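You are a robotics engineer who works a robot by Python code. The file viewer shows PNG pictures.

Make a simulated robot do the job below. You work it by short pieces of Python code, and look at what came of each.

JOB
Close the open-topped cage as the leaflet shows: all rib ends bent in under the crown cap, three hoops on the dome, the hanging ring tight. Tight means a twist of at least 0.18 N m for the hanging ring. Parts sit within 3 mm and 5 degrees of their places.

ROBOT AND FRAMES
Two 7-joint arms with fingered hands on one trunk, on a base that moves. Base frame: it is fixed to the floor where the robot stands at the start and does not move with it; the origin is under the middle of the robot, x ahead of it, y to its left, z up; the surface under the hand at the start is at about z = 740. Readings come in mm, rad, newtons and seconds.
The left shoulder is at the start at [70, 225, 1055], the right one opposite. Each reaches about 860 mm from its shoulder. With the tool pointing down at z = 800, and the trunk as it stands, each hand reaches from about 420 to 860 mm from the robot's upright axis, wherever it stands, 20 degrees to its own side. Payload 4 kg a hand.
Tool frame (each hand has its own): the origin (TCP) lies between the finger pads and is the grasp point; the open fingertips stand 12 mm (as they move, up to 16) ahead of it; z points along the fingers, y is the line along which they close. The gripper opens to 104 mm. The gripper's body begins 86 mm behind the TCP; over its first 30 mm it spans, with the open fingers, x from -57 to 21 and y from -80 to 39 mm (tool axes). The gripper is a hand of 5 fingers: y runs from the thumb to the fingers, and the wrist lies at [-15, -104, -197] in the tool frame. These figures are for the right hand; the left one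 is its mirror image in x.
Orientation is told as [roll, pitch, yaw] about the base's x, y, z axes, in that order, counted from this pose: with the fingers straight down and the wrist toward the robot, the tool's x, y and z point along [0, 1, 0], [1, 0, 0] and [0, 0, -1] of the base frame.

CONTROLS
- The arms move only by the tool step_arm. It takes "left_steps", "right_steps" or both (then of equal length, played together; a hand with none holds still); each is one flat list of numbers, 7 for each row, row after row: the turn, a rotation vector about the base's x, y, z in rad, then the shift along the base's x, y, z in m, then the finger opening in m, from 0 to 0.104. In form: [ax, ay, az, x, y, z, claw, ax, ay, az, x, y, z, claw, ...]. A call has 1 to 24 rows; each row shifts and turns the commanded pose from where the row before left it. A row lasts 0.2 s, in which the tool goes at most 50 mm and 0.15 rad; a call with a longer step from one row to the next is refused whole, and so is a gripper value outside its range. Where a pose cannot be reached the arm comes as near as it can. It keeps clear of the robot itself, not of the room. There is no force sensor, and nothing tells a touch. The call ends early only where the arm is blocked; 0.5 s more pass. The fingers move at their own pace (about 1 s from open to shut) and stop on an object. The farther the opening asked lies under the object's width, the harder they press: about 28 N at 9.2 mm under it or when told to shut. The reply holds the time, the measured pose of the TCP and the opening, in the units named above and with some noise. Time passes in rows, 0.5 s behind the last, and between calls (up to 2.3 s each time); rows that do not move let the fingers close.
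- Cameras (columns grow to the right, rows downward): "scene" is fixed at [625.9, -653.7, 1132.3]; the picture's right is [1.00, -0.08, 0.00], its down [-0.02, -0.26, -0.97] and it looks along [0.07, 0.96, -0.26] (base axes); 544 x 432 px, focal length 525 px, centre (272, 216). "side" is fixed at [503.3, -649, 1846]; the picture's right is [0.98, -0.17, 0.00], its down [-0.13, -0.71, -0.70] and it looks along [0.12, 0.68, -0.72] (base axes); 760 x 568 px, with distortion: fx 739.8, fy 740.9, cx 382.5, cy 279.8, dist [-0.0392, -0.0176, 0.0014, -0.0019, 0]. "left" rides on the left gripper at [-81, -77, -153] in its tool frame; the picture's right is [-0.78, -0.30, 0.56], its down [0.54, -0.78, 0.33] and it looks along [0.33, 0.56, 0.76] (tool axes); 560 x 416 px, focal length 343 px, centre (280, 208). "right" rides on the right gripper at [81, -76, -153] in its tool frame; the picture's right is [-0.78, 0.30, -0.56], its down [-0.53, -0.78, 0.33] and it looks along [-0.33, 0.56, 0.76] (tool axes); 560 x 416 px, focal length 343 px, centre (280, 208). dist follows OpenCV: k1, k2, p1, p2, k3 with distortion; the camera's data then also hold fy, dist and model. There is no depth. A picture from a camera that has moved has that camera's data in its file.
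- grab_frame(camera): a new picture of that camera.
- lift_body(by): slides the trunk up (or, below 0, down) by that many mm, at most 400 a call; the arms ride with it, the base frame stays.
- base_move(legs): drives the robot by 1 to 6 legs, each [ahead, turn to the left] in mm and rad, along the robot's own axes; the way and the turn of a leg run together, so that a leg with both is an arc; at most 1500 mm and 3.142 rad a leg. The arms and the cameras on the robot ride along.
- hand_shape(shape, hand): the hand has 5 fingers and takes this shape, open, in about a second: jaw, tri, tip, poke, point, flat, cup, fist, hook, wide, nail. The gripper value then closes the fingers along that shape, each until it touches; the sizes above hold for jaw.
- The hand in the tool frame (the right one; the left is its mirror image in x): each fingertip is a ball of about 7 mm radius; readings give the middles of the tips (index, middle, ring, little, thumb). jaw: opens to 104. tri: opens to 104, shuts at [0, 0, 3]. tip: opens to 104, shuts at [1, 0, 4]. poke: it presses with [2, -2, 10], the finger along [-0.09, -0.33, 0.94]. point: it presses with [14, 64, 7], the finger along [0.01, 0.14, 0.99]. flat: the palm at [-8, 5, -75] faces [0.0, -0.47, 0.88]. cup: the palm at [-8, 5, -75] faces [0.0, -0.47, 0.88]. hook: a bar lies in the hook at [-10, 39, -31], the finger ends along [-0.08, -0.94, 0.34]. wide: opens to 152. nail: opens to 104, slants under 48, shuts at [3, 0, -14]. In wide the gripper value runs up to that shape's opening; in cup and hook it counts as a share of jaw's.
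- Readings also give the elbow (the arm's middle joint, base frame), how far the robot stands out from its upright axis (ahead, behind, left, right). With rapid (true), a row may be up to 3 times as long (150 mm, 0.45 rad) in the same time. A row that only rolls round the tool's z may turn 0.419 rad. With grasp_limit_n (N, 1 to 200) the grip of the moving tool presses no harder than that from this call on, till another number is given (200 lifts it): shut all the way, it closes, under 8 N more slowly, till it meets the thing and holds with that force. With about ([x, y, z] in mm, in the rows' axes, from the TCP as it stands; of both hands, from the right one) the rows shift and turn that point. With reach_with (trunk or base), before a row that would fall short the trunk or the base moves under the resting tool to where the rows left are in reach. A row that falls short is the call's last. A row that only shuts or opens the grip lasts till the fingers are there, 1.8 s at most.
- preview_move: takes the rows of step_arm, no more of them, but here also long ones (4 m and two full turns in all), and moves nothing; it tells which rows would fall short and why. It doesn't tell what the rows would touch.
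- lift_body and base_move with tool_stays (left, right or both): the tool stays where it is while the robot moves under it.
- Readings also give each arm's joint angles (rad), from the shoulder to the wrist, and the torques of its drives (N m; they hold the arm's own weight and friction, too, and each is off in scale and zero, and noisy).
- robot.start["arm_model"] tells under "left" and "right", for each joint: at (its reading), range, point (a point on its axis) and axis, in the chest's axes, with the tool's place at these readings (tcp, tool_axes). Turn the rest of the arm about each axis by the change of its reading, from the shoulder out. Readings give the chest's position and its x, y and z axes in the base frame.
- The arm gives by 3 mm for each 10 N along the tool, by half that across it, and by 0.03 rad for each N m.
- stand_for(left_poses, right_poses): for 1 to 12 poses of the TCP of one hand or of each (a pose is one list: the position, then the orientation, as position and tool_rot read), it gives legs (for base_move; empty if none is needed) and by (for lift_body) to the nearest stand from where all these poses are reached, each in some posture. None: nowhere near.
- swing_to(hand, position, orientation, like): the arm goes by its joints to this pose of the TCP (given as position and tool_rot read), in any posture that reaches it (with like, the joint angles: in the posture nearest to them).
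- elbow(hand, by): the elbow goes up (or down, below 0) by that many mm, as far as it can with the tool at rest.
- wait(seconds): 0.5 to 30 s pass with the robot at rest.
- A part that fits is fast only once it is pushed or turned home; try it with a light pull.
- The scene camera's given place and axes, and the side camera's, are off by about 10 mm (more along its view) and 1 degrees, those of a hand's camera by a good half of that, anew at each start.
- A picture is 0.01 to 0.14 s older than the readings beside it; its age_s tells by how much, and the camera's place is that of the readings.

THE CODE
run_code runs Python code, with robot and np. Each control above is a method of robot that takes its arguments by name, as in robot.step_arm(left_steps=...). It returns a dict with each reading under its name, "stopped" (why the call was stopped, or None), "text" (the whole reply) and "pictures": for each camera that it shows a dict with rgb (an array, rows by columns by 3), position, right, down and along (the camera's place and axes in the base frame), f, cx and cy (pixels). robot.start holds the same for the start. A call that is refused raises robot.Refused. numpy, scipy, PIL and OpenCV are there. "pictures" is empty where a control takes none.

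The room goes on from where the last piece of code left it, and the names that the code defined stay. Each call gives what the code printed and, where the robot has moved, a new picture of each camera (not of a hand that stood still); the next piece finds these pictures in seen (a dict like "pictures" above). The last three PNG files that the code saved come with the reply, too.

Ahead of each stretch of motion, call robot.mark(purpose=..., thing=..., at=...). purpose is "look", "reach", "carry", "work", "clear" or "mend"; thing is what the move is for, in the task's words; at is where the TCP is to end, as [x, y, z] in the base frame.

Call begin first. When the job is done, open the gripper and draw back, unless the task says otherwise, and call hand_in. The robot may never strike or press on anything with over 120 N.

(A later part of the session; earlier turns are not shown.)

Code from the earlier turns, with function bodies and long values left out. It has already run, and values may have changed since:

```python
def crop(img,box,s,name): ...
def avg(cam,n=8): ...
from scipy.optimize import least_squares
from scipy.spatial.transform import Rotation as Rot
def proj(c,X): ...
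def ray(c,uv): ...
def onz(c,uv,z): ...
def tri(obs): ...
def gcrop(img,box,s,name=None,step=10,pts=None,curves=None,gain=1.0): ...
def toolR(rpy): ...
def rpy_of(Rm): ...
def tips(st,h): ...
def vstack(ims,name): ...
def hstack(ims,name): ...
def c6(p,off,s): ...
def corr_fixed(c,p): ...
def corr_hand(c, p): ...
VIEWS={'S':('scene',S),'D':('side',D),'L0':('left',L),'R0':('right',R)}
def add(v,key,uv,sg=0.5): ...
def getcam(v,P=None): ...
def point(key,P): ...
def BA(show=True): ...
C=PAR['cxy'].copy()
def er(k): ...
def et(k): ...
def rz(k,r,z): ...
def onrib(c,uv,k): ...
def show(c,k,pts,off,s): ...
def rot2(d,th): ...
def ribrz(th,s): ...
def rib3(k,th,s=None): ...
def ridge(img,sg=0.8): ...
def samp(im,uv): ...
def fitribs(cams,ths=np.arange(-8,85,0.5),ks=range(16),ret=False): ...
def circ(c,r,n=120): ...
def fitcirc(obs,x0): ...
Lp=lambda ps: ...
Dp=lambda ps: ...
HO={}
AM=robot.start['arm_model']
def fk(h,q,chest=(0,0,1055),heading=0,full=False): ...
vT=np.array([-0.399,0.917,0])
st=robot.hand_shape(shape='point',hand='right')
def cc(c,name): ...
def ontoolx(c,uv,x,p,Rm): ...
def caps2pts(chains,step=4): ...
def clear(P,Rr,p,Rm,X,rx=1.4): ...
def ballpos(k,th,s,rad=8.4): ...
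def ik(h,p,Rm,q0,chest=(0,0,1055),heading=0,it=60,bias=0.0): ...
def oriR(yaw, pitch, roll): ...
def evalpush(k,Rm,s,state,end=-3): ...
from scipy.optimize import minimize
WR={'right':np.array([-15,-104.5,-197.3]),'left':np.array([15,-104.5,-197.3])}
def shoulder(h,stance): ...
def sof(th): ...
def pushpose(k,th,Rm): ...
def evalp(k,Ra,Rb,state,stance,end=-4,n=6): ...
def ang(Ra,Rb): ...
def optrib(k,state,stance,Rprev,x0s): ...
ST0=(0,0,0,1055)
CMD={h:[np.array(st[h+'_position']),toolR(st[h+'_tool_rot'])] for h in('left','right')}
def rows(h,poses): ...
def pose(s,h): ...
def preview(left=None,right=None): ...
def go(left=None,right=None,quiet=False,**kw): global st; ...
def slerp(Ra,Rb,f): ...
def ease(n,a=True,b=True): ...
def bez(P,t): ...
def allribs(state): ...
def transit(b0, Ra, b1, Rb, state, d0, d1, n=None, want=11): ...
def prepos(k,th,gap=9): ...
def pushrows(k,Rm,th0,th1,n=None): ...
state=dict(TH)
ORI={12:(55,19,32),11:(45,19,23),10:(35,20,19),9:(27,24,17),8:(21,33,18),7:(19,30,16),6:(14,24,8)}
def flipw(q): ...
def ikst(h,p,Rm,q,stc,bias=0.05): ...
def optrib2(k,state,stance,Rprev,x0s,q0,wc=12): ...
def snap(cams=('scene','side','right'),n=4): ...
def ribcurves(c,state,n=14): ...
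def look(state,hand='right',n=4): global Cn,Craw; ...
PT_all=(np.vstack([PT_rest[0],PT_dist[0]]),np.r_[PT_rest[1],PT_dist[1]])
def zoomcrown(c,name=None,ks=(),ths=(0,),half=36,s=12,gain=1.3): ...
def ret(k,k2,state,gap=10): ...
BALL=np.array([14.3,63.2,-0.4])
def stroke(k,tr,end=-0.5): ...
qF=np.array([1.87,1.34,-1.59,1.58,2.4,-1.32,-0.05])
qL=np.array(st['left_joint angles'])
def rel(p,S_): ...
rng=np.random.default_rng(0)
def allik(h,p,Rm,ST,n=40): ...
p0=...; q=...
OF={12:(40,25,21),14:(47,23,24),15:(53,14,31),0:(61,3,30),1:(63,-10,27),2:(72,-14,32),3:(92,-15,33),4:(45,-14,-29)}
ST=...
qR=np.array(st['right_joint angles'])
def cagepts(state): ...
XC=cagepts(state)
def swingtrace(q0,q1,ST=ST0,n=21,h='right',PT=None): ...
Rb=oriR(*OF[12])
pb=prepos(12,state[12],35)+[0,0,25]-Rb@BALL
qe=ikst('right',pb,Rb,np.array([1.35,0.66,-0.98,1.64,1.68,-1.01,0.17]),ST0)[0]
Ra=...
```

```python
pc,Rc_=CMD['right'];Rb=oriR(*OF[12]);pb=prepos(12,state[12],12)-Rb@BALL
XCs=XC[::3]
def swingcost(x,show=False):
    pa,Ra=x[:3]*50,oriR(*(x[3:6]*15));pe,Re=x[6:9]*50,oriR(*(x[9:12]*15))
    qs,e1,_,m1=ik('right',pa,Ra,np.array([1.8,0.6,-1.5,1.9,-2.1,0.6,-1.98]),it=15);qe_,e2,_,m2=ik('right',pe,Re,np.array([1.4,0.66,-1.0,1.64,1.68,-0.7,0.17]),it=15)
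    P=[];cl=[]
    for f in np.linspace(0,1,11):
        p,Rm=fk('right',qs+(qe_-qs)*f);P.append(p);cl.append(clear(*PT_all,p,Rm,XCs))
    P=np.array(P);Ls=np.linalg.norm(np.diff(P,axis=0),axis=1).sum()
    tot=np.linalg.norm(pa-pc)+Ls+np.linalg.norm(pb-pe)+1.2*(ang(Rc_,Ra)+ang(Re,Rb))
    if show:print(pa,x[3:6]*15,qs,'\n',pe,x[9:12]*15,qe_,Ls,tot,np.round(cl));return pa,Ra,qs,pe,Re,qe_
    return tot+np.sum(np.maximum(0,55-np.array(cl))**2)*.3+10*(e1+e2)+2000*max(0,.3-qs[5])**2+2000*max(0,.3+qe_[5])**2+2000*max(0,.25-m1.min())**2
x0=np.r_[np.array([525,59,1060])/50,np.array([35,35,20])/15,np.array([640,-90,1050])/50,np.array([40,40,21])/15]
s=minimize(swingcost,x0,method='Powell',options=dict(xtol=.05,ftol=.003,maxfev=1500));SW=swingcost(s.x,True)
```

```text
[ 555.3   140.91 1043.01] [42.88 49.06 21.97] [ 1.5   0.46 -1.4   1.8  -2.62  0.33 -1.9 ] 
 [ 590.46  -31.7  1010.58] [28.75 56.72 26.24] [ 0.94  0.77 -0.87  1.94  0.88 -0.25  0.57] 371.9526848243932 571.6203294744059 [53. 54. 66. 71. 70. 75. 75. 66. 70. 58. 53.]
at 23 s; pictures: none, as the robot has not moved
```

```python
def line(h,p1,R1,n=None,via=None,g=None,a=True,b=True,speed=26,rs=5.5,rf=None,p0=None,R0_=None,g0=None):
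    p0=CMD[h][0] if p0 is None else p0;Ra=CMD[h][1] if R0_ is None else R0_
    P=[p0]+list(via or [])+[np.array(p1,float)];tt=np.linspace(0,1,201);B=np.array([bez(P,t) for t in tt]);s=np.r_[0,np.cumsum(np.linalg.norm(np.diff(B,axis=0),axis=1))]+1e-6*tt
    n=n or int(max(2,np.ceil(s[-1]/speed),np.ceil(ang(Ra,R1)/rs)));o=[]
    for f in ease(n,a,b):
        t=np.interp(f*s[-1],s,tt);fr=f if rf is None else rf(f)
        o.append((bez(P,t),slerp(Ra,R1,fr))+(() if g is None else (g,)))
    return o
Ra=oriR(41,49,22);pa=np.array([540,125,1055.])
path=line('right',pa,Ra,via=[pc+np.array([-25,0,25])],n=8)
print([round(clear(*PT_all,p,Rm,XC)) for p,Rm in path],preview(right=path))
robot.mark(purpose="reach",thing="rib ends on the right",at=[595,-45,1025])
go(right=path)
qs=np.array(st['right_joint angles'])
pe=np.array([585,-45,1025.]);Re=oriR(30,55,26)
qe=ik('right',pe,Re,SW[5])[0];print(qe);print(swingtrace(qs,qe)[::2].round(0))
```

```text
[5, 18, 32, 46, 59, 69, 75, 78] every row is in reach
right t 25.3 pos [ 539.2  123.3 1055.1] err [-0.8 -1.7  0.1] rot err [ 0.07 -0.08 -0.2 ] grip 96.1 
   q [1.541, 0.527, -1.433, 1.908, -2.737, 0.394, -1.728] tau [14.24, 1.33, 10.53, -0.24, -0.39, -0.58, 0.24]
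[ 1.04  0.85 -0.95  1.95  1.01 -0.23  0.55]
[[ 538.  123. 1051.   77.    0. 1049.]
 [ 511.  123. 1055.   73.   28. 1036.]
 [ 495.  115. 1079.   78.   52. 1023.]
 [ 498.   98. 1109.   80.   75. 1011.]
 [ 519.   72. 1132.   84.   93.  999.]
 [ 550.   41. 1139.   91.  100.  989.]
 [ 581.   11. 1128.   93.   95.  979.]
 [ 603.  -14. 1102.   83.   77.  970.]
 [ 610.  -31. 1070.   81.   52.  962.]
 [ 603.  -41. 1042.   68.   25.  955.]
 [ 585.  -45. 1025.   63.    0.  949.]]
at 25 s; pictures: scene, right, side
```

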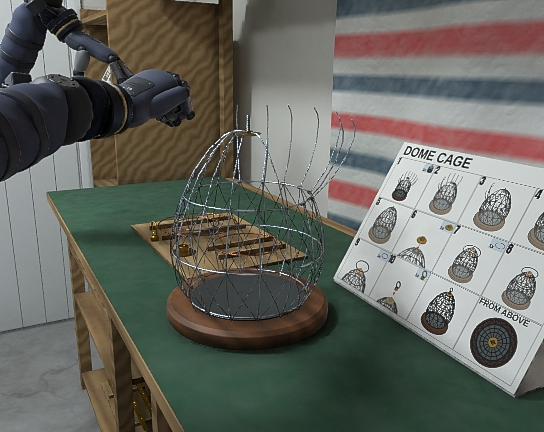

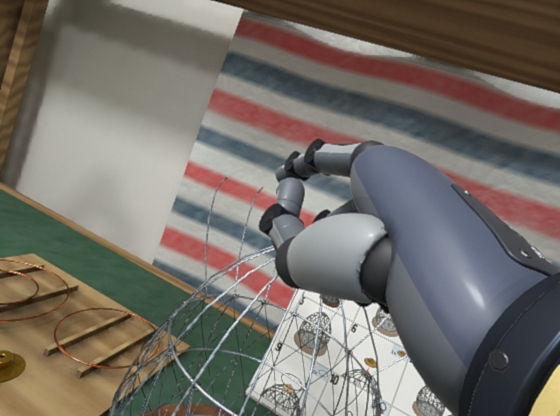

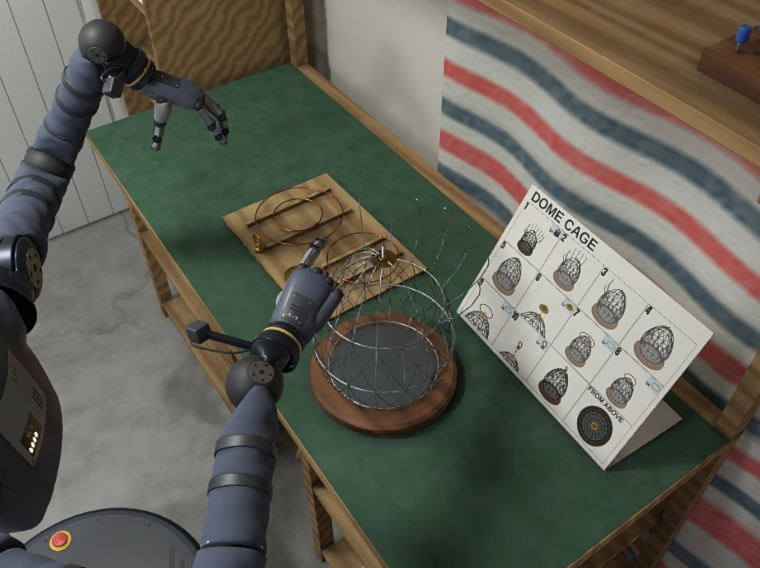

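```python
def resync(*hs):
    for h in hs or ('left','right'):CMD[h]=list(pose(st,h))
st=robot.swing_to(hand='right',position=[float(v) for v in pe],orientation=[float(v) for v in rpy_of(Re)],like=[float(v) for v in qe]);print(st['text'])
CMD['right']=[pe.copy(),Re.copy()]
```

```text
time: 30.2
left_position: [358.1, 495.4, 1072.0]
left_tool_rot: [0.0, 0.0, -0.001]
left_grip_width: 103.9
left_shape: jaw
left_fingertips: [[-6.1, 58.3, 3.4], [11.0, 58.8, 5.0], [28.0, 59.7, 0.4], [42.6, 56.8, -19.2], [-0.2, -58.5, 2.4]]
left_joint angles: [0.03, 1.381, 0.935, 1.923, 1.529, -1.915, 0.211]
left_joint torques: [6.07, 11.8, 4.99, -0.47, -0.07, 1.07, 0.03]
left_elbow: [83.1, 551.7, 1011.9]
right_position: [584.8, -44.8, 1024.9]
right_tool_rot: [0.453, -0.956, 0.525]
right_grip_width: 96.1
right_shape: point
right_fingertips: [[13.4, 61.4, 0.5], [-8.6, -7.1, -55.9], [-25.5, -10.3, -63.0], [-37.1, -9.5, -67.1], [17.7, 29.7, -27.6]]
right_joint angles: [1.206, 0.913, -1.178, 1.95, 0.59, -0.133, 1.054]
right_joint torques: [12.38, 3.2, 10.2, 1.07, -0.11, 0.61, 0.13]
right_elbow: [274.2, -474.1, 988.1]
trunk travel left (down, up): [-554.0, 386.0]
robot x, y, heading: [1.1, -0.5, -0.003]
stands out: [617.0, 270.0, 613.0, 550.0]
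chest position: [0.3, 0.3, 1059.0]
chest axes: [[1.0, 0.0, -0.0001], [0.0, 1.0, -0.0001], [0.0001, 0.0001, 1.0]]
at 30 s; pictures: scene, right, side
```

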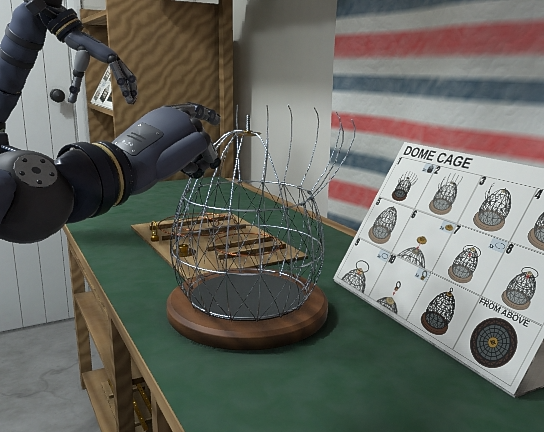

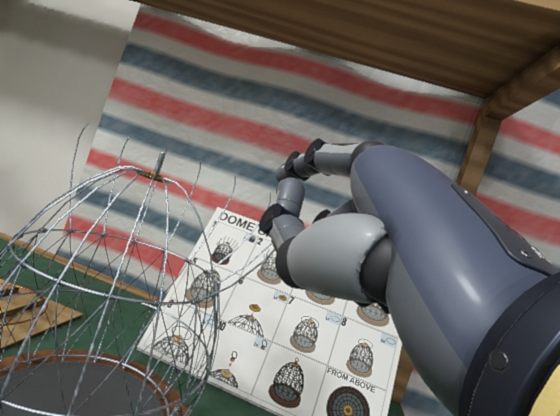

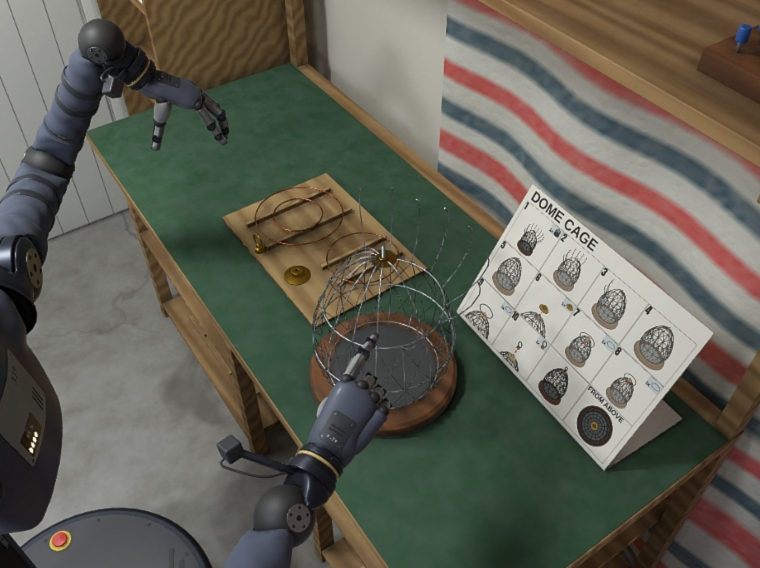

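```python
ORI.update(OF);ORI[12]=(42,25,23)
print(evalp(12,oriR(*ORI[12]),oriR(*ORI[12]),state,ST0))
Ra=CMD['right'][1];b0=CMD['right'][0]+Ra@BALL;Rb=oriR(*ORI[12])
tr,cl=transit(b0,Ra,prepos(12,state[12],11),Rb,state,np.array([20,-20,-15.]),er(12)*30);print(np.array(cl))
print(np.array([p+Rm@BALL for p,Rm in tr]))
if min(cl)>8: stroke(12,tr,end=-1.5)
Cn,Craw=snap();VIEWS['R5']=('right',Craw['right'])
hstack([zoomcrown(Cn['right'],ks=(6,7,8,9,10,11,12,5,13),half=40,s=11),zoomcrown(Cn['side'],ks=(6,7,8,9,10,11,12,5,13),half=22,s=14)],'b.png')
```

```text
(np.float64(11.357859904403584), np.float64(0.4608553826548545), np.float64(10.106743036262047), np.float64(508.14372441966196))
[57.9 49.3 38.5 28.1 20.6 16.  11.7]
[[ 610.88  -20.81 1076.15]
 [ 620.57  -23.1  1068.36]
 [ 633.18  -24.34 1058.17]
 [ 646.78  -23.93 1047.08]
 [ 659.19  -21.61 1036.84]
 [ 668.23  -17.3  1029.19]
 [ 671.81  -11.94 1025.87]]
right t 34.1 pos [ 625.    71.4 1001.3] err [-0.26 -1.46  0.49] rot err [ 0.47 -0.25 -0.2 ] grip 96.1 
   q [2.142, 0.304, -2.302, 1.452, 0.489, 0.251, 2.03] tau [15.5, 1.2, 8.44, -3.68, 0.23, 0.18, 0.15]
   rib 12 tip [14.1, 64.3, -0.6] r,t,z 52.8 0.5 1034.5
at 34 s; pictures: scene, right, side, b.png
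```

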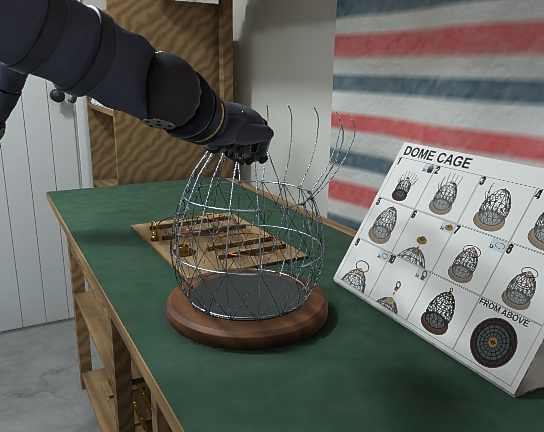

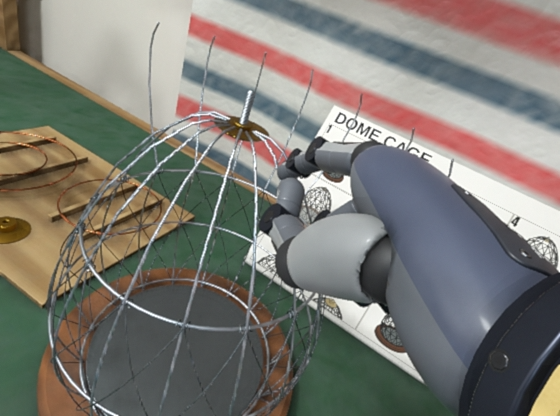

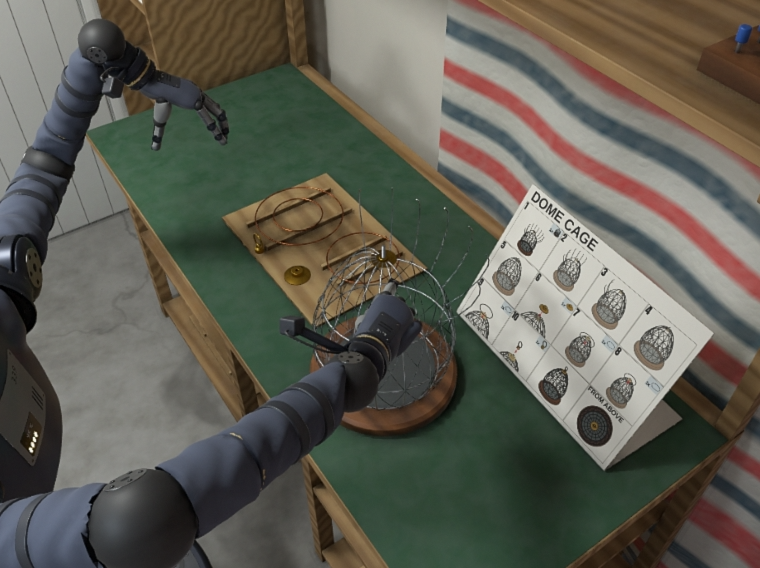

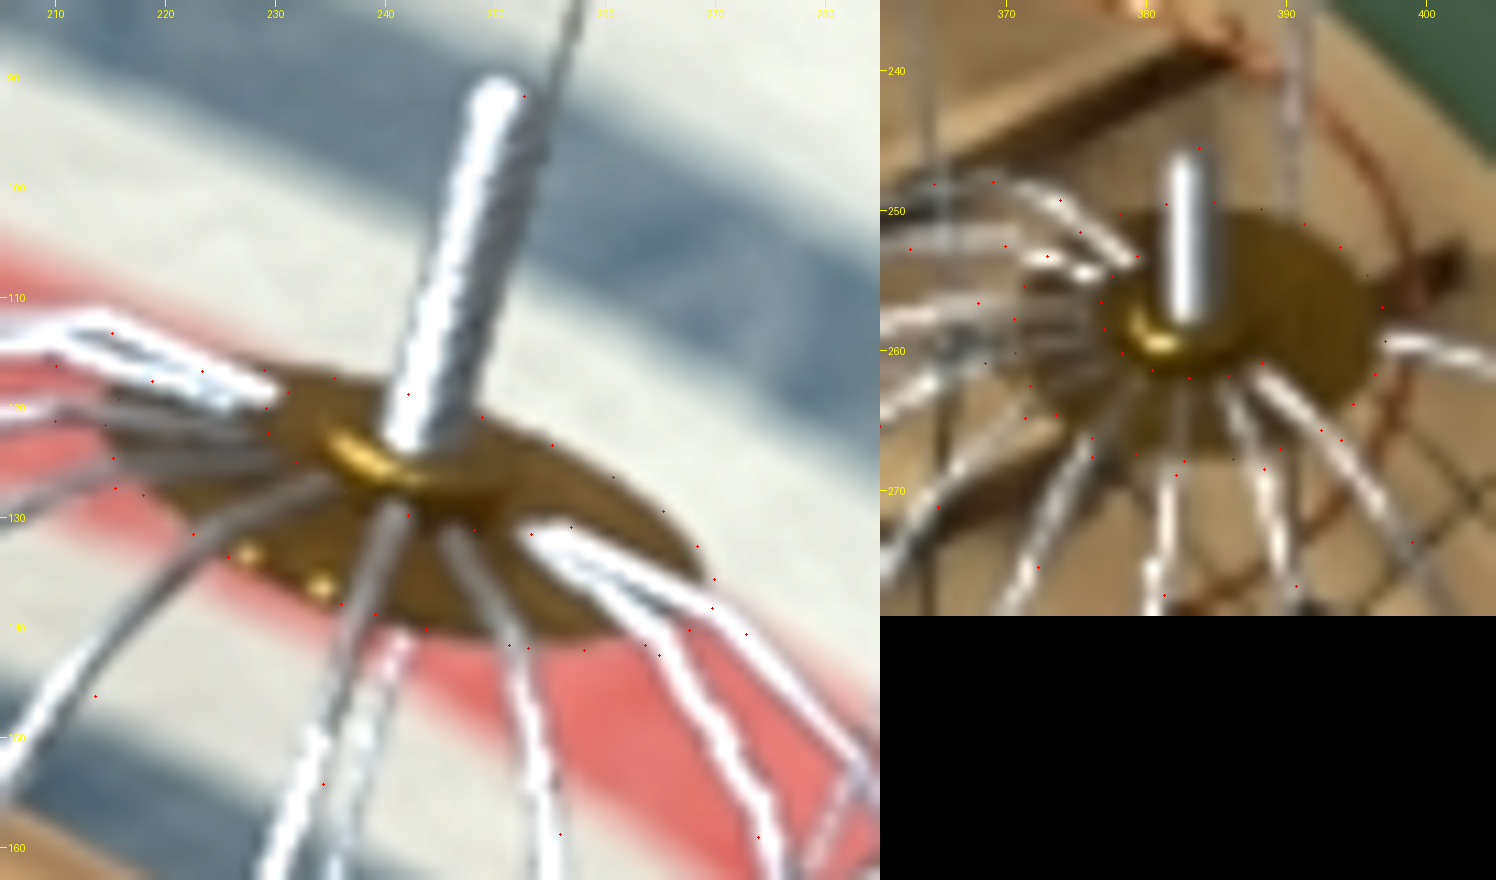

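```python
def rimR(h,az,tau=30,fw=0):
    # thumb inside the hoop; az: direction (deg) from the hoop's middle to the pinch
    o=np.array([np.cos(np.radians(az)),np.sin(np.radians(az)),0]);Z=np.array([0,0,1.]);t=np.radians(tau)
    z=-Z*np.cos(t)-o*np.sin(t);y=o*np.cos(t)-Z*np.sin(t);Rm=np.stack([np.cross(y,z),y,z],1)
    return Rot.from_rotvec(o*np.radians(fw)*(-1 if h=='left' else 1)).as_matrix()@Rm,o
qseed={'right':np.array([1.5,0.4,-1.4,1.2,1.5,-1.3,1.3]),'left':np.array([1.5,0.4,-1.4,1.2,1.5,-1.3,1.3])}
for ST in [(115,135,0.55,1055),(100,165,0.55,1055),(100,165,0.65,1055),(85,200,0.55,1055)]:
    print(ST,'u',round(ST[0]*.917+ST[1]*.399),'cage',rel(C,np.array(ST)).round())
    for nm,c,r in(('big',HO['big'][:3],97),('mid',HO['mid'][:3],76),('cage big',np.r_[C,970],97),('cage mid',np.r_[C,1100],76)):
        o_=[]
        for h,az in(('right',-62),('left',118)):
            Rm,o=rimR(h,az);p=c+o*r
            q,e1,e2,m=ikst(h,p,Rm,qseed[h],ST,bias=0.1)
            o_.append((round(np.linalg.norm(p+Rm@WR[h]-shoulder(h,ST))),round(e1),float(m.min().round(2)),q.round(1).tolist()))
        print('  ',nm,o_)
print(st['right_elbow'],st['chest position'])
```

```text
(115, 135, 0.55, 1055) u 159 cage [ 476. -250.]
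   big [(616, 0, 0.2, [1.4, -0.2, -1.6, 0.7, 1.4, -1.6, 2.5]), (548, 0, 0.49, [1.4, 0.7, -1.6, 1.2, 1.4, -1.5, 2.0])]
   mid [(568, 0, 0.44, [1.5, 0.3, -1.6, 1.1, 1.4, -1.6, 2.4]), (580, 0, 0.45, [1.5, 0.2, -1.6, 1.0, 1.4, -1.6, 2.3])]
   cage big [(429, 0, 0.13, [2.0, 1.2, -1.7, 1.8, 1.7, -1.9, 2.3]), (560, 0, 0.2, [2.0, -0.2, -1.7, 1.1, 2.0, -1.7, 2.8])]
   cage mid [(482, 0, 0.06, [2.5, 0.9, -2.1, 1.6, 2.0, -2.0, 2.2]), (617, 0, 0.04, [2.2, -0.4, -1.7, 0.7, 2.1, -1.9, 2.6])]
(100, 165, 0.55, 1055) u 158 cage [ 473. -284.]
   big [(597, 0, 0.33, [1.4, -0.1, -1.6, 0.9, 1.4, -1.6, 2.6]), (542, 0, 0.48, [1.4, 0.7, -1.6, 1.3, 1.4, -1.5, 2.1])]
   mid [(558, 0, 0.45, [1.5, 0.4, -1.6, 1.2, 1.4, -1.6, 2.4]), (586, 0, 0.44, [1.4, 0.2, -1.6, 1.0, 1.4, -1.6, 2.3])]
   cage big [(437, 0, 0.11, [2.0, 1.2, -1.7, 1.8, 1.7, -1.9, 2.2]), (581, 0, 0.12, [2.0, -0.3, -1.7, 1.0, 2.0, -1.7, 2.8])]
   cage mid [(488, 0, 0.03, [2.5, 1.0, -2.1, 1.5, 1.9, -2.0, 2.1]), (637, 64, 0.0, [2.2, -0.4, -1.6, 0.4, 2.1, -2.0, 2.5])]
(100, 165, 0.65, 1055) u 158 cage [ 442. -330.]
   big [(574, 0, 0.33, [1.5, 0.1, -1.6, 1.0, 1.4, -1.6, 2.7]), (564, 0, 0.48, [1.5, 0.5, -1.6, 1.1, 1.4, -1.5, 2.0])]
   mid [(535, 0, 0.45, [1.5, 0.5, -1.6, 1.3, 1.4, -1.6, 2.5]), (610, 0, 0.36, [1.5, -0.0, -1.6, 0.8, 1.4, -1.6, 2.2])]
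   cage big [(421, 0, 0.02, [2.0, 1.4, -1.6, 1.8, 1.6, -2.0, 2.2]), (600, 18, 0.0, [2.0, -0.4, -1.6, 0.8, 1.9, -1.7, 2.7])]
   cage mid [(474, 5, 0.0, [2.7, 1.1, -2.2, 1.6, 1.9, -2.0, 2.1]), (655, 166, 0.0, [2.2, -0.4, -1.6, 0.5, 2.1, -2.0, 2.5])]
(85, 200, 0.55, 1055) u 158 cage [ 467. -322.]
   big [(575, 0, 0.39, [1.5, 0.1, -1.6, 1.0, 1.4, -1.6, 2.6]), (535, 0, 0.47, [1.5, 0.6, -1.6, 1.3, 1.4, -1.5, 2.2])]
   mid [(547, 0, 0.46, [1.5, 0.5, -1.6, 1.2, 1.4, -1.5, 2.4]), (594, 0, 0.44, [1.4, 0.1, -1.6, 0.9, 1.4, -1.6, 2.4])]
   cage big [(448, 0, 0.08, [2.0, 1.3, -1.7, 1.7, 1.6, -1.9, 2.0]), (604, 13, 0.0, [2.0, -0.4, -1.6, 0.8, 1.9, -1.8, 2.7])]
   cage mid [(497, 0, 0.01, [2.6, 1.0, -2.1, 1.5, 1.9, -2.0, 2.0]), (660, 256, 0.0, [2.2, -0.4, -1.6, 0.0, 1.6, -2.0, 1.7])]
[345.5, -311.0, 1221.8] [0.3, 0.1, 1059.8]
at 34 s; pictures: none, as the robot has not moved
```

```python
def arcs(legs,s0=(0,0,0),n=10):
    x,y,h=s0;o=[]
    for L_,t in legs:
        for i in range(n):
            x+=L_/n*np.cos(h+t/n/2);y+=L_/n*np.sin(h+t/n/2);h+=t/n;o.append((x,y,h))
    return np.array(o)
s0=st['robot x, y, heading'];tgt=np.array([115,126,0.53])
sol=least_squares(lambda x:(arcs([(15,x[0]),(x[1],x[2])],s0)[-1]-tgt)*[1,1,100],[1,150,-.5]).x;LEGS=[[15.,float(sol[0])],[float(sol[1]),float(sol[2])]];print(LEGS)
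Ra=CMD['right'][1];b0=CMD['right'][0]+Ra@BALL;Rb=oriR(*ORI[14])
b1=prepos(14,state[14],38)-et(14)*22+[0,0,12]
tr,cl=transit(b0,Ra,b1,Rb,state,er(12)*40+[0,0,20],er(14)*5-et(14)*30);print(np.array(cl));print(np.array([p+Rm@BALL for p,Rm in tr]))
print(preview(right=tr))
q=qF.copy()
for x,y,h in arcs(LEGS,s0,4):
    q,e1,e2,m=ikst('right',tr[-1][0],Rb,q,(x,y,h,1057));print(round(x),round(y),round(h,2),q,round(e1),m.min().round(2))
```

```text
[[15.0, 1.1922686744127935], [159.38698334009825, -0.6592686744127928]]
[ 8.2 24.2 39.7 48.4 32.5 30.9 38.3 41.7]
[[ 663.    109.32 1036.29]
 [ 676.39   94.83 1038.81]
 [ 696.18   77.97 1039.84]
 [ 719.89   60.7  1039.61]
 [ 744.61   44.97 1038.56]
 [ 767.46   32.59 1037.22]
 [ 785.9    25.19 1036.11]
 [ 797.37   25.38 1035.86]]
right hand would fall short: row 7, 8 (row 7: the arm is stretched; short by 4.0 mm and 0.0 rad; no clear posture reaches the last pose from here; it does with the base 100.0 mm ahead and 0.0 to the left; it does with the tool turned by [0.052, -0.436, -0.279] rad about the base axes; with reach_with the robot looks for a place from which the rows are in reach)
5 0 0.3 [ 1.62  0.75 -1.4   0.91  2.31 -0.96 -0.52] 0 0.55
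8 2 0.59 [ 1.62  1.31 -1.41  1.26  2.28 -0.91 -0.42] 0 0.58
11 4 0.89 [ 1.63  1.8  -1.4   1.4   2.31 -0.96 -0.45] 0 0.56
13 7 1.19 [ 1.76  2.21 -1.36  1.37  2.24 -1.16 -0.49] 0 0.36
31 43 1.02 [ 1.83  2.08 -1.43  1.43  2.22 -1.15 -0.46] 0 0.49
54 75 0.86 [ 1.84  1.95 -1.5   1.49  2.26 -1.1  -0.45] 0 0.6
83 103 0.69 [ 1.85  1.81 -1.56  1.55  2.3  -1.05 -0.45] 0 0.56
115 126 0.53 [ 1.84  1.67 -1.61  1.6   2.35 -0.99 -0.46] 0 0.51
at 34 s; pictures: scene, side
```

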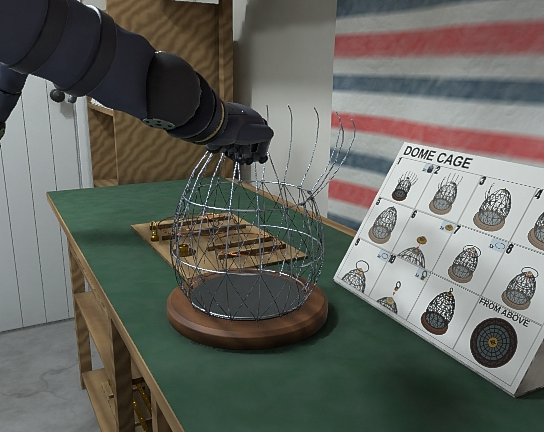

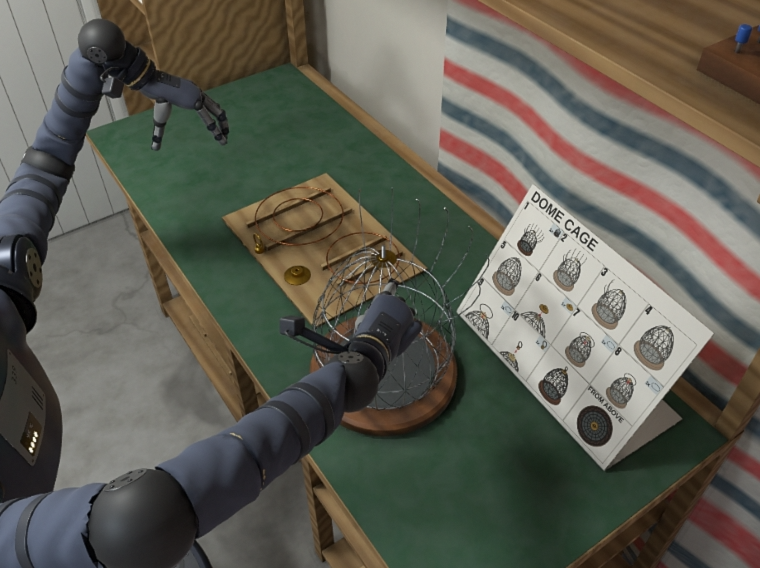

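```python
b1=np.array([742,12,1040.])
tr,cl=transit(b0,Ra,b1,Rb,state,er(12)*35+[0,0,15],np.array([-25,12,0.]));print(np.array(cl));print(np.array([p+Rm@BALL for p,Rm in tr]))
pv=preview(right=tr);print(pv)
if 'every' in pv:
    robot.mark(purpose="reach",thing="far rib ends",at=[float(v) for v in tr[-1][0]])
    go(right=tr);print(st['right_elbow'])
```

```text
[ 9.7 29.7 51.7 61.6 58.7 59.7]
[[ 662.6   106.57 1036.17]
 [ 675.37   85.82 1038.87]
 [ 693.87   61.54 1039.97]
 [ 714.01   38.56 1039.96]
 [ 731.3    21.16 1039.77]
 [ 742.     12.   1040.  ]]
every row is in reach
right t 35.9 pos [ 712.7  -37.8 1009. ] err [-0.71 -0.22 -0.62] rot err [ 0.24 -0.21  0.1 ] grip 96.1 
   q [1.911, 0.321, -2.199, 0.82, 0.105, 0.857, 2.231] tau [19.55, 1.74, 6.96, -4.03, 0.85, -0.43, 0.15]
[375.6, -312.2, 1155.0]
at 36 s; pictures: scene, right, side
```

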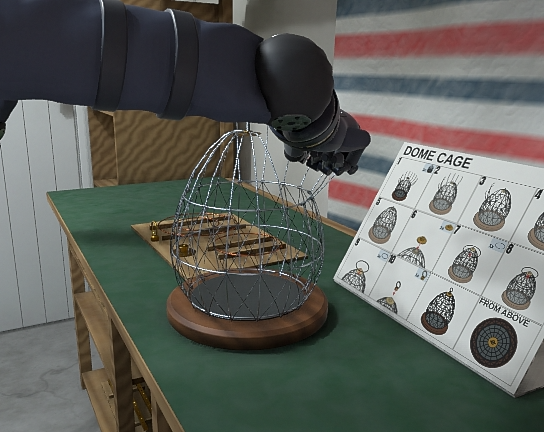

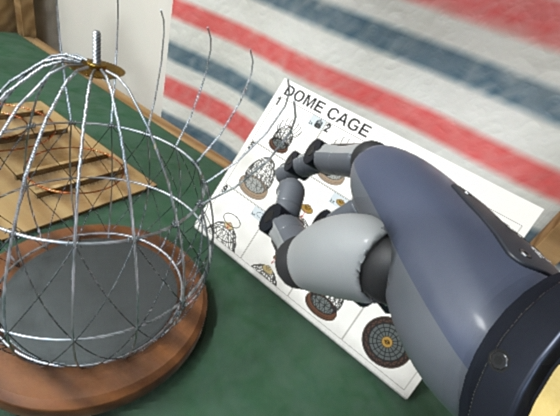

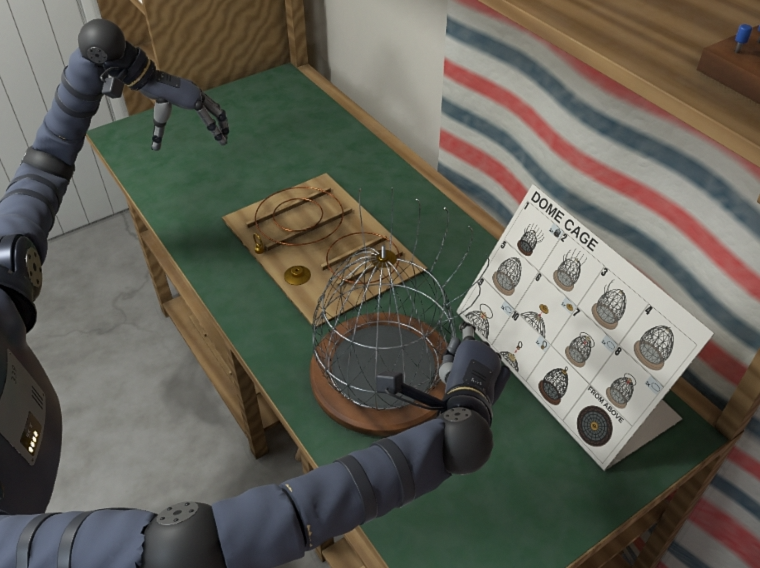

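```python
s0=st['robot x, y, heading']
sol=least_squares(lambda x:(arcs([(0,x[0]),(x[1],0),(25,x[2])],s0)[-1]-tgt)*[1,1,100],[.8,150,-.3]).x;LEGS=[[0.,float(sol[0])],[float(sol[1]),0.],[25.,float(sol[2])]];print(LEGS)
q=np.array(st['right_joint angles']);ok=True
for x,y,h in arcs(LEGS,s0,3):
    q,e1,e2,m=ikst('right',*CMD['right'],q,(x,y,h,1060));print(round(x),round(y),round(h,2),q,round(e1),m.min().round(2));ok&=e1<2
if ok:
    robot.mark(purpose="reach",thing="far rib ends",at=[float(v) for v in CMD['right'][0]])
    st=robot.base_move(legs=LEGS,tool_stays='right');print(st['text'],st['stopped'])
```

```text
[[0.0, 0.8649172830555909], [145.62753147143977, 0.0], [25.0, -0.3319172830555911]]
1 0 0.29 [ 2.09  0.84 -2.24  1.24 -0.15  0.69  2.36] 0 0.32
1 0 0.57 [ 2.31  1.39 -2.22  1.49 -0.7   0.76  2.7 ] 0 0.3
1 0 0.86 [ 2.34  1.9  -1.84  1.6  -1.15  1.11  2.92] 0 0.08
33 36 0.86 [ 2.16  2.01 -1.65  1.68 -1.1   1.15  2.89] 0 0.11
64 73 0.86 [ 2.01  2.13 -1.51  1.74 -1.    1.18  2.83] 0 0.17
96 110 0.86 [ 1.89  2.25 -1.42  1.78 -0.89  1.2   2.75] 0 0.25
102 116 0.75 [ 1.77  2.13 -1.43  1.79 -0.8   1.09  2.71] 0 0.29
108 121 0.64 [ 1.66  1.99 -1.41  1.8  -0.75  1.    2.68] 0 0.32
115 126 0.53 [ 1.57  1.84 -1.36  1.79 -0.73  0.95  2.68] 0 0.32
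time: 49.7
left_position: [172.6, 735.2, 1072.7]
left_tool_rot: [-0.002, 0.0, 0.523]
left_grip_width: 103.9
left_shape: jaw
left_fingertips: [[-6.1, 58.3, 3.4], [11.0, 58.8, 5.0], [28.0, 59.7, 0.4], [42.6, 56.8, -19.2], [-0.2, -58.5, 2.4]]
left_joint angles: [0.047, 1.374, 0.922, 1.925, 1.527, -1.918, 0.208]
left_joint torques: [6.7, 11.94, 4.84, -0.38, -0.13, 1.0, -0.03]
left_elbow: [-92.2, 646.0, 1012.1]
right_position: [712.7, -38.0, 1009.4]
right_tool_rot: [0.42, -0.405, 0.817]
right_grip_width: 96.1
right_shape: point
right_fingertips: [[15.0, 62.6, 0.0], [-8.6, -7.1, -55.9], [-25.5, -10.3, -63.0], [-37.1, -9.5, -67.1], [17.7, 29.7, -27.6]]
right_joint angles: [2.826, 1.95, -2.224, 1.792, -1.155, 1.283, 2.946]
right_joint torques: [3.13, -13.14, 8.37, 1.57, 0.67, -1.02, 0.23]
right_elbow: [427.1, -314.1, 955.3]
trunk travel left (down, up): [-555.0, 385.0]
robot x, y, heading: [115.6, 124.4, 0.525]
stands out: [493.0, 270.0, 613.0, 642.0]
chest position: [115.2, 127.9, 1059.3]
chest axes: [[0.8629, 0.5054, 0.0], [-0.5054, 0.8629, 0.0001], [0.0, -0.0001, 1.0]] None
at 50 s; pictures: scene, left, side
```

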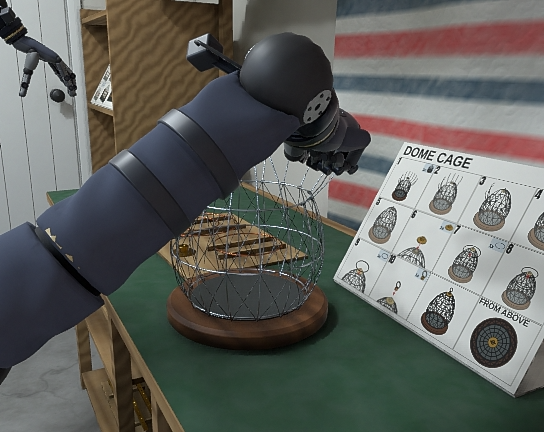

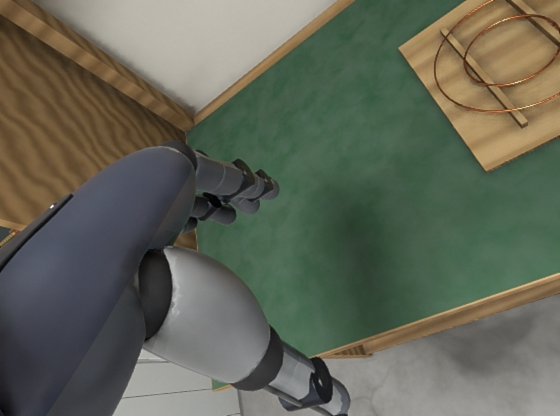

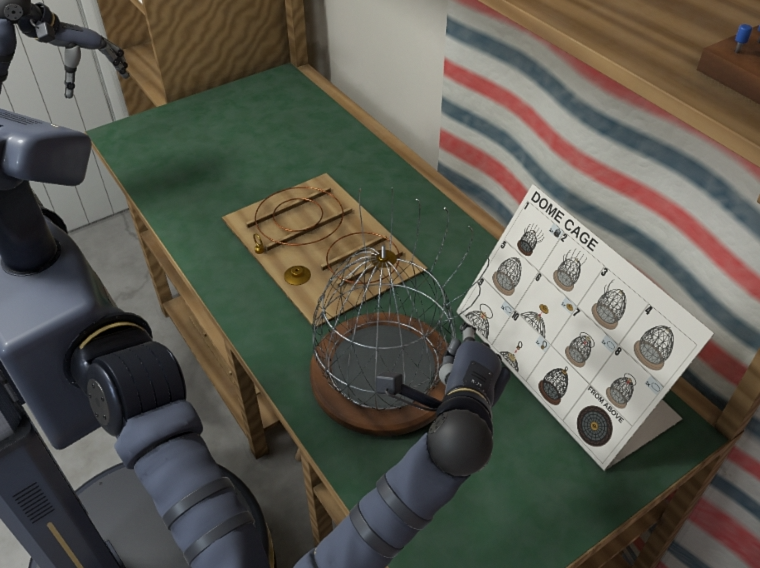

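```python
resync('left')
ST1=(115.2,127.9,0.53,1059.3)
look(state);VIEWS['R6']=('right',Craw['right'])
A2L=avg('left',4);VIEWS['L1']=('left',A2L)
tr,cl=ret(13.3,14,state,11) if False else transit(CMD['right'][0]+CMD['right'][1]@BALL,CMD['right'][1],prepos(14,state[14],11),oriR(*ORI[14]),state,np.array([25,5,0.]),er(14)*20-et(14)*10)
print(np.array(cl));print(np.array([p+Rm@BALL for p,Rm in tr]))
pu=pushrows(14,oriR(*ORI[14]),state[14],-1.5);print(preview(right=tr+pu))
for k in(14,15,0,1,2,3):
    Rm=oriR(*ORI[k])
    for th in(state[k]+8,0):
        print(k,th,[x for x in allik('right',pushpose(k,th,Rm),Rm,ST1,n=20) if x[1][5]>0 and x[1][6]>0][:1])
```

```text
[48.9 31.4 17.7 11.7]
[[ 752.93   18.51 1038.76]
 [ 770.47   31.7  1035.43]
 [ 785.58   47.48 1031.7 ]
 [ 790.62   58.95 1030.2 ]]
every row is in reach
14 75.0 [(np.float64(0.49), [0.07, 2.08, -0.42, 1.68, 0.21, 0.71, 1.97], [444.0, -280.0, 1212.0])]
14 0 [(np.float64(0.3), [2.48, -0.1, 2.15, 2.13, 1.7, 1.64, 1.14], [462.0, 90.0, 1313.0])]
15 75.0 [(np.float64(0.36), [-0.79, 1.89, 0.76, 1.34, -0.42, 1.01, 2.57], [525.0, -252.0, 1130.0])]
15 0 [(np.float64(0.35), [0.05, 1.96, -0.09, 1.9, -0.32, 0.7, 2.65], [456.0, -288.0, 1184.0])]
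0 67.0 [(np.float64(0.31), [2.15, 0.99, -2.17, 1.11, -0.48, 1.23, 2.69], [570.0, -175.0, 1158.0])]
0 0 [(np.float64(0.39), [-0.29, 2.17, 0.17, 1.69, -0.19, 0.93, 2.61], [488.0, -228.0, 1235.0])]
1 61.0 [(np.float64(0.18), [2.1, -0.13, 2.0, 1.04, 1.54, 1.83, 2.05], [527.0, 136.0, 1217.0])]
1 0 [(np.float64(0.16), [2.38, -0.24, 2.17, 1.57, 1.26, 1.71, 1.76], [459.0, 140.0, 1286.0])]
2 54.5 [(np.float64(0.13), [2.14, -0.15, 2.17, 0.96, 1.39, 1.87, 2.12], [517.0, 140.0, 1227.0])]
2 0 []
3 63.5 [(np.float64(0.29), [2.03, 0.39, -2.17, 0.69, -0.35, 1.71, 2.6], [590.0, 16.0, 1188.0])]
3 0 [(np.float64(0.18), [-0.94, 2.38, 0.97, 1.18, -0.47, 1.63, 2.66], [579.0, -111.0, 1198.0])]
at 50 s; pictures: scene, side, a.png, b.png, c.png
```

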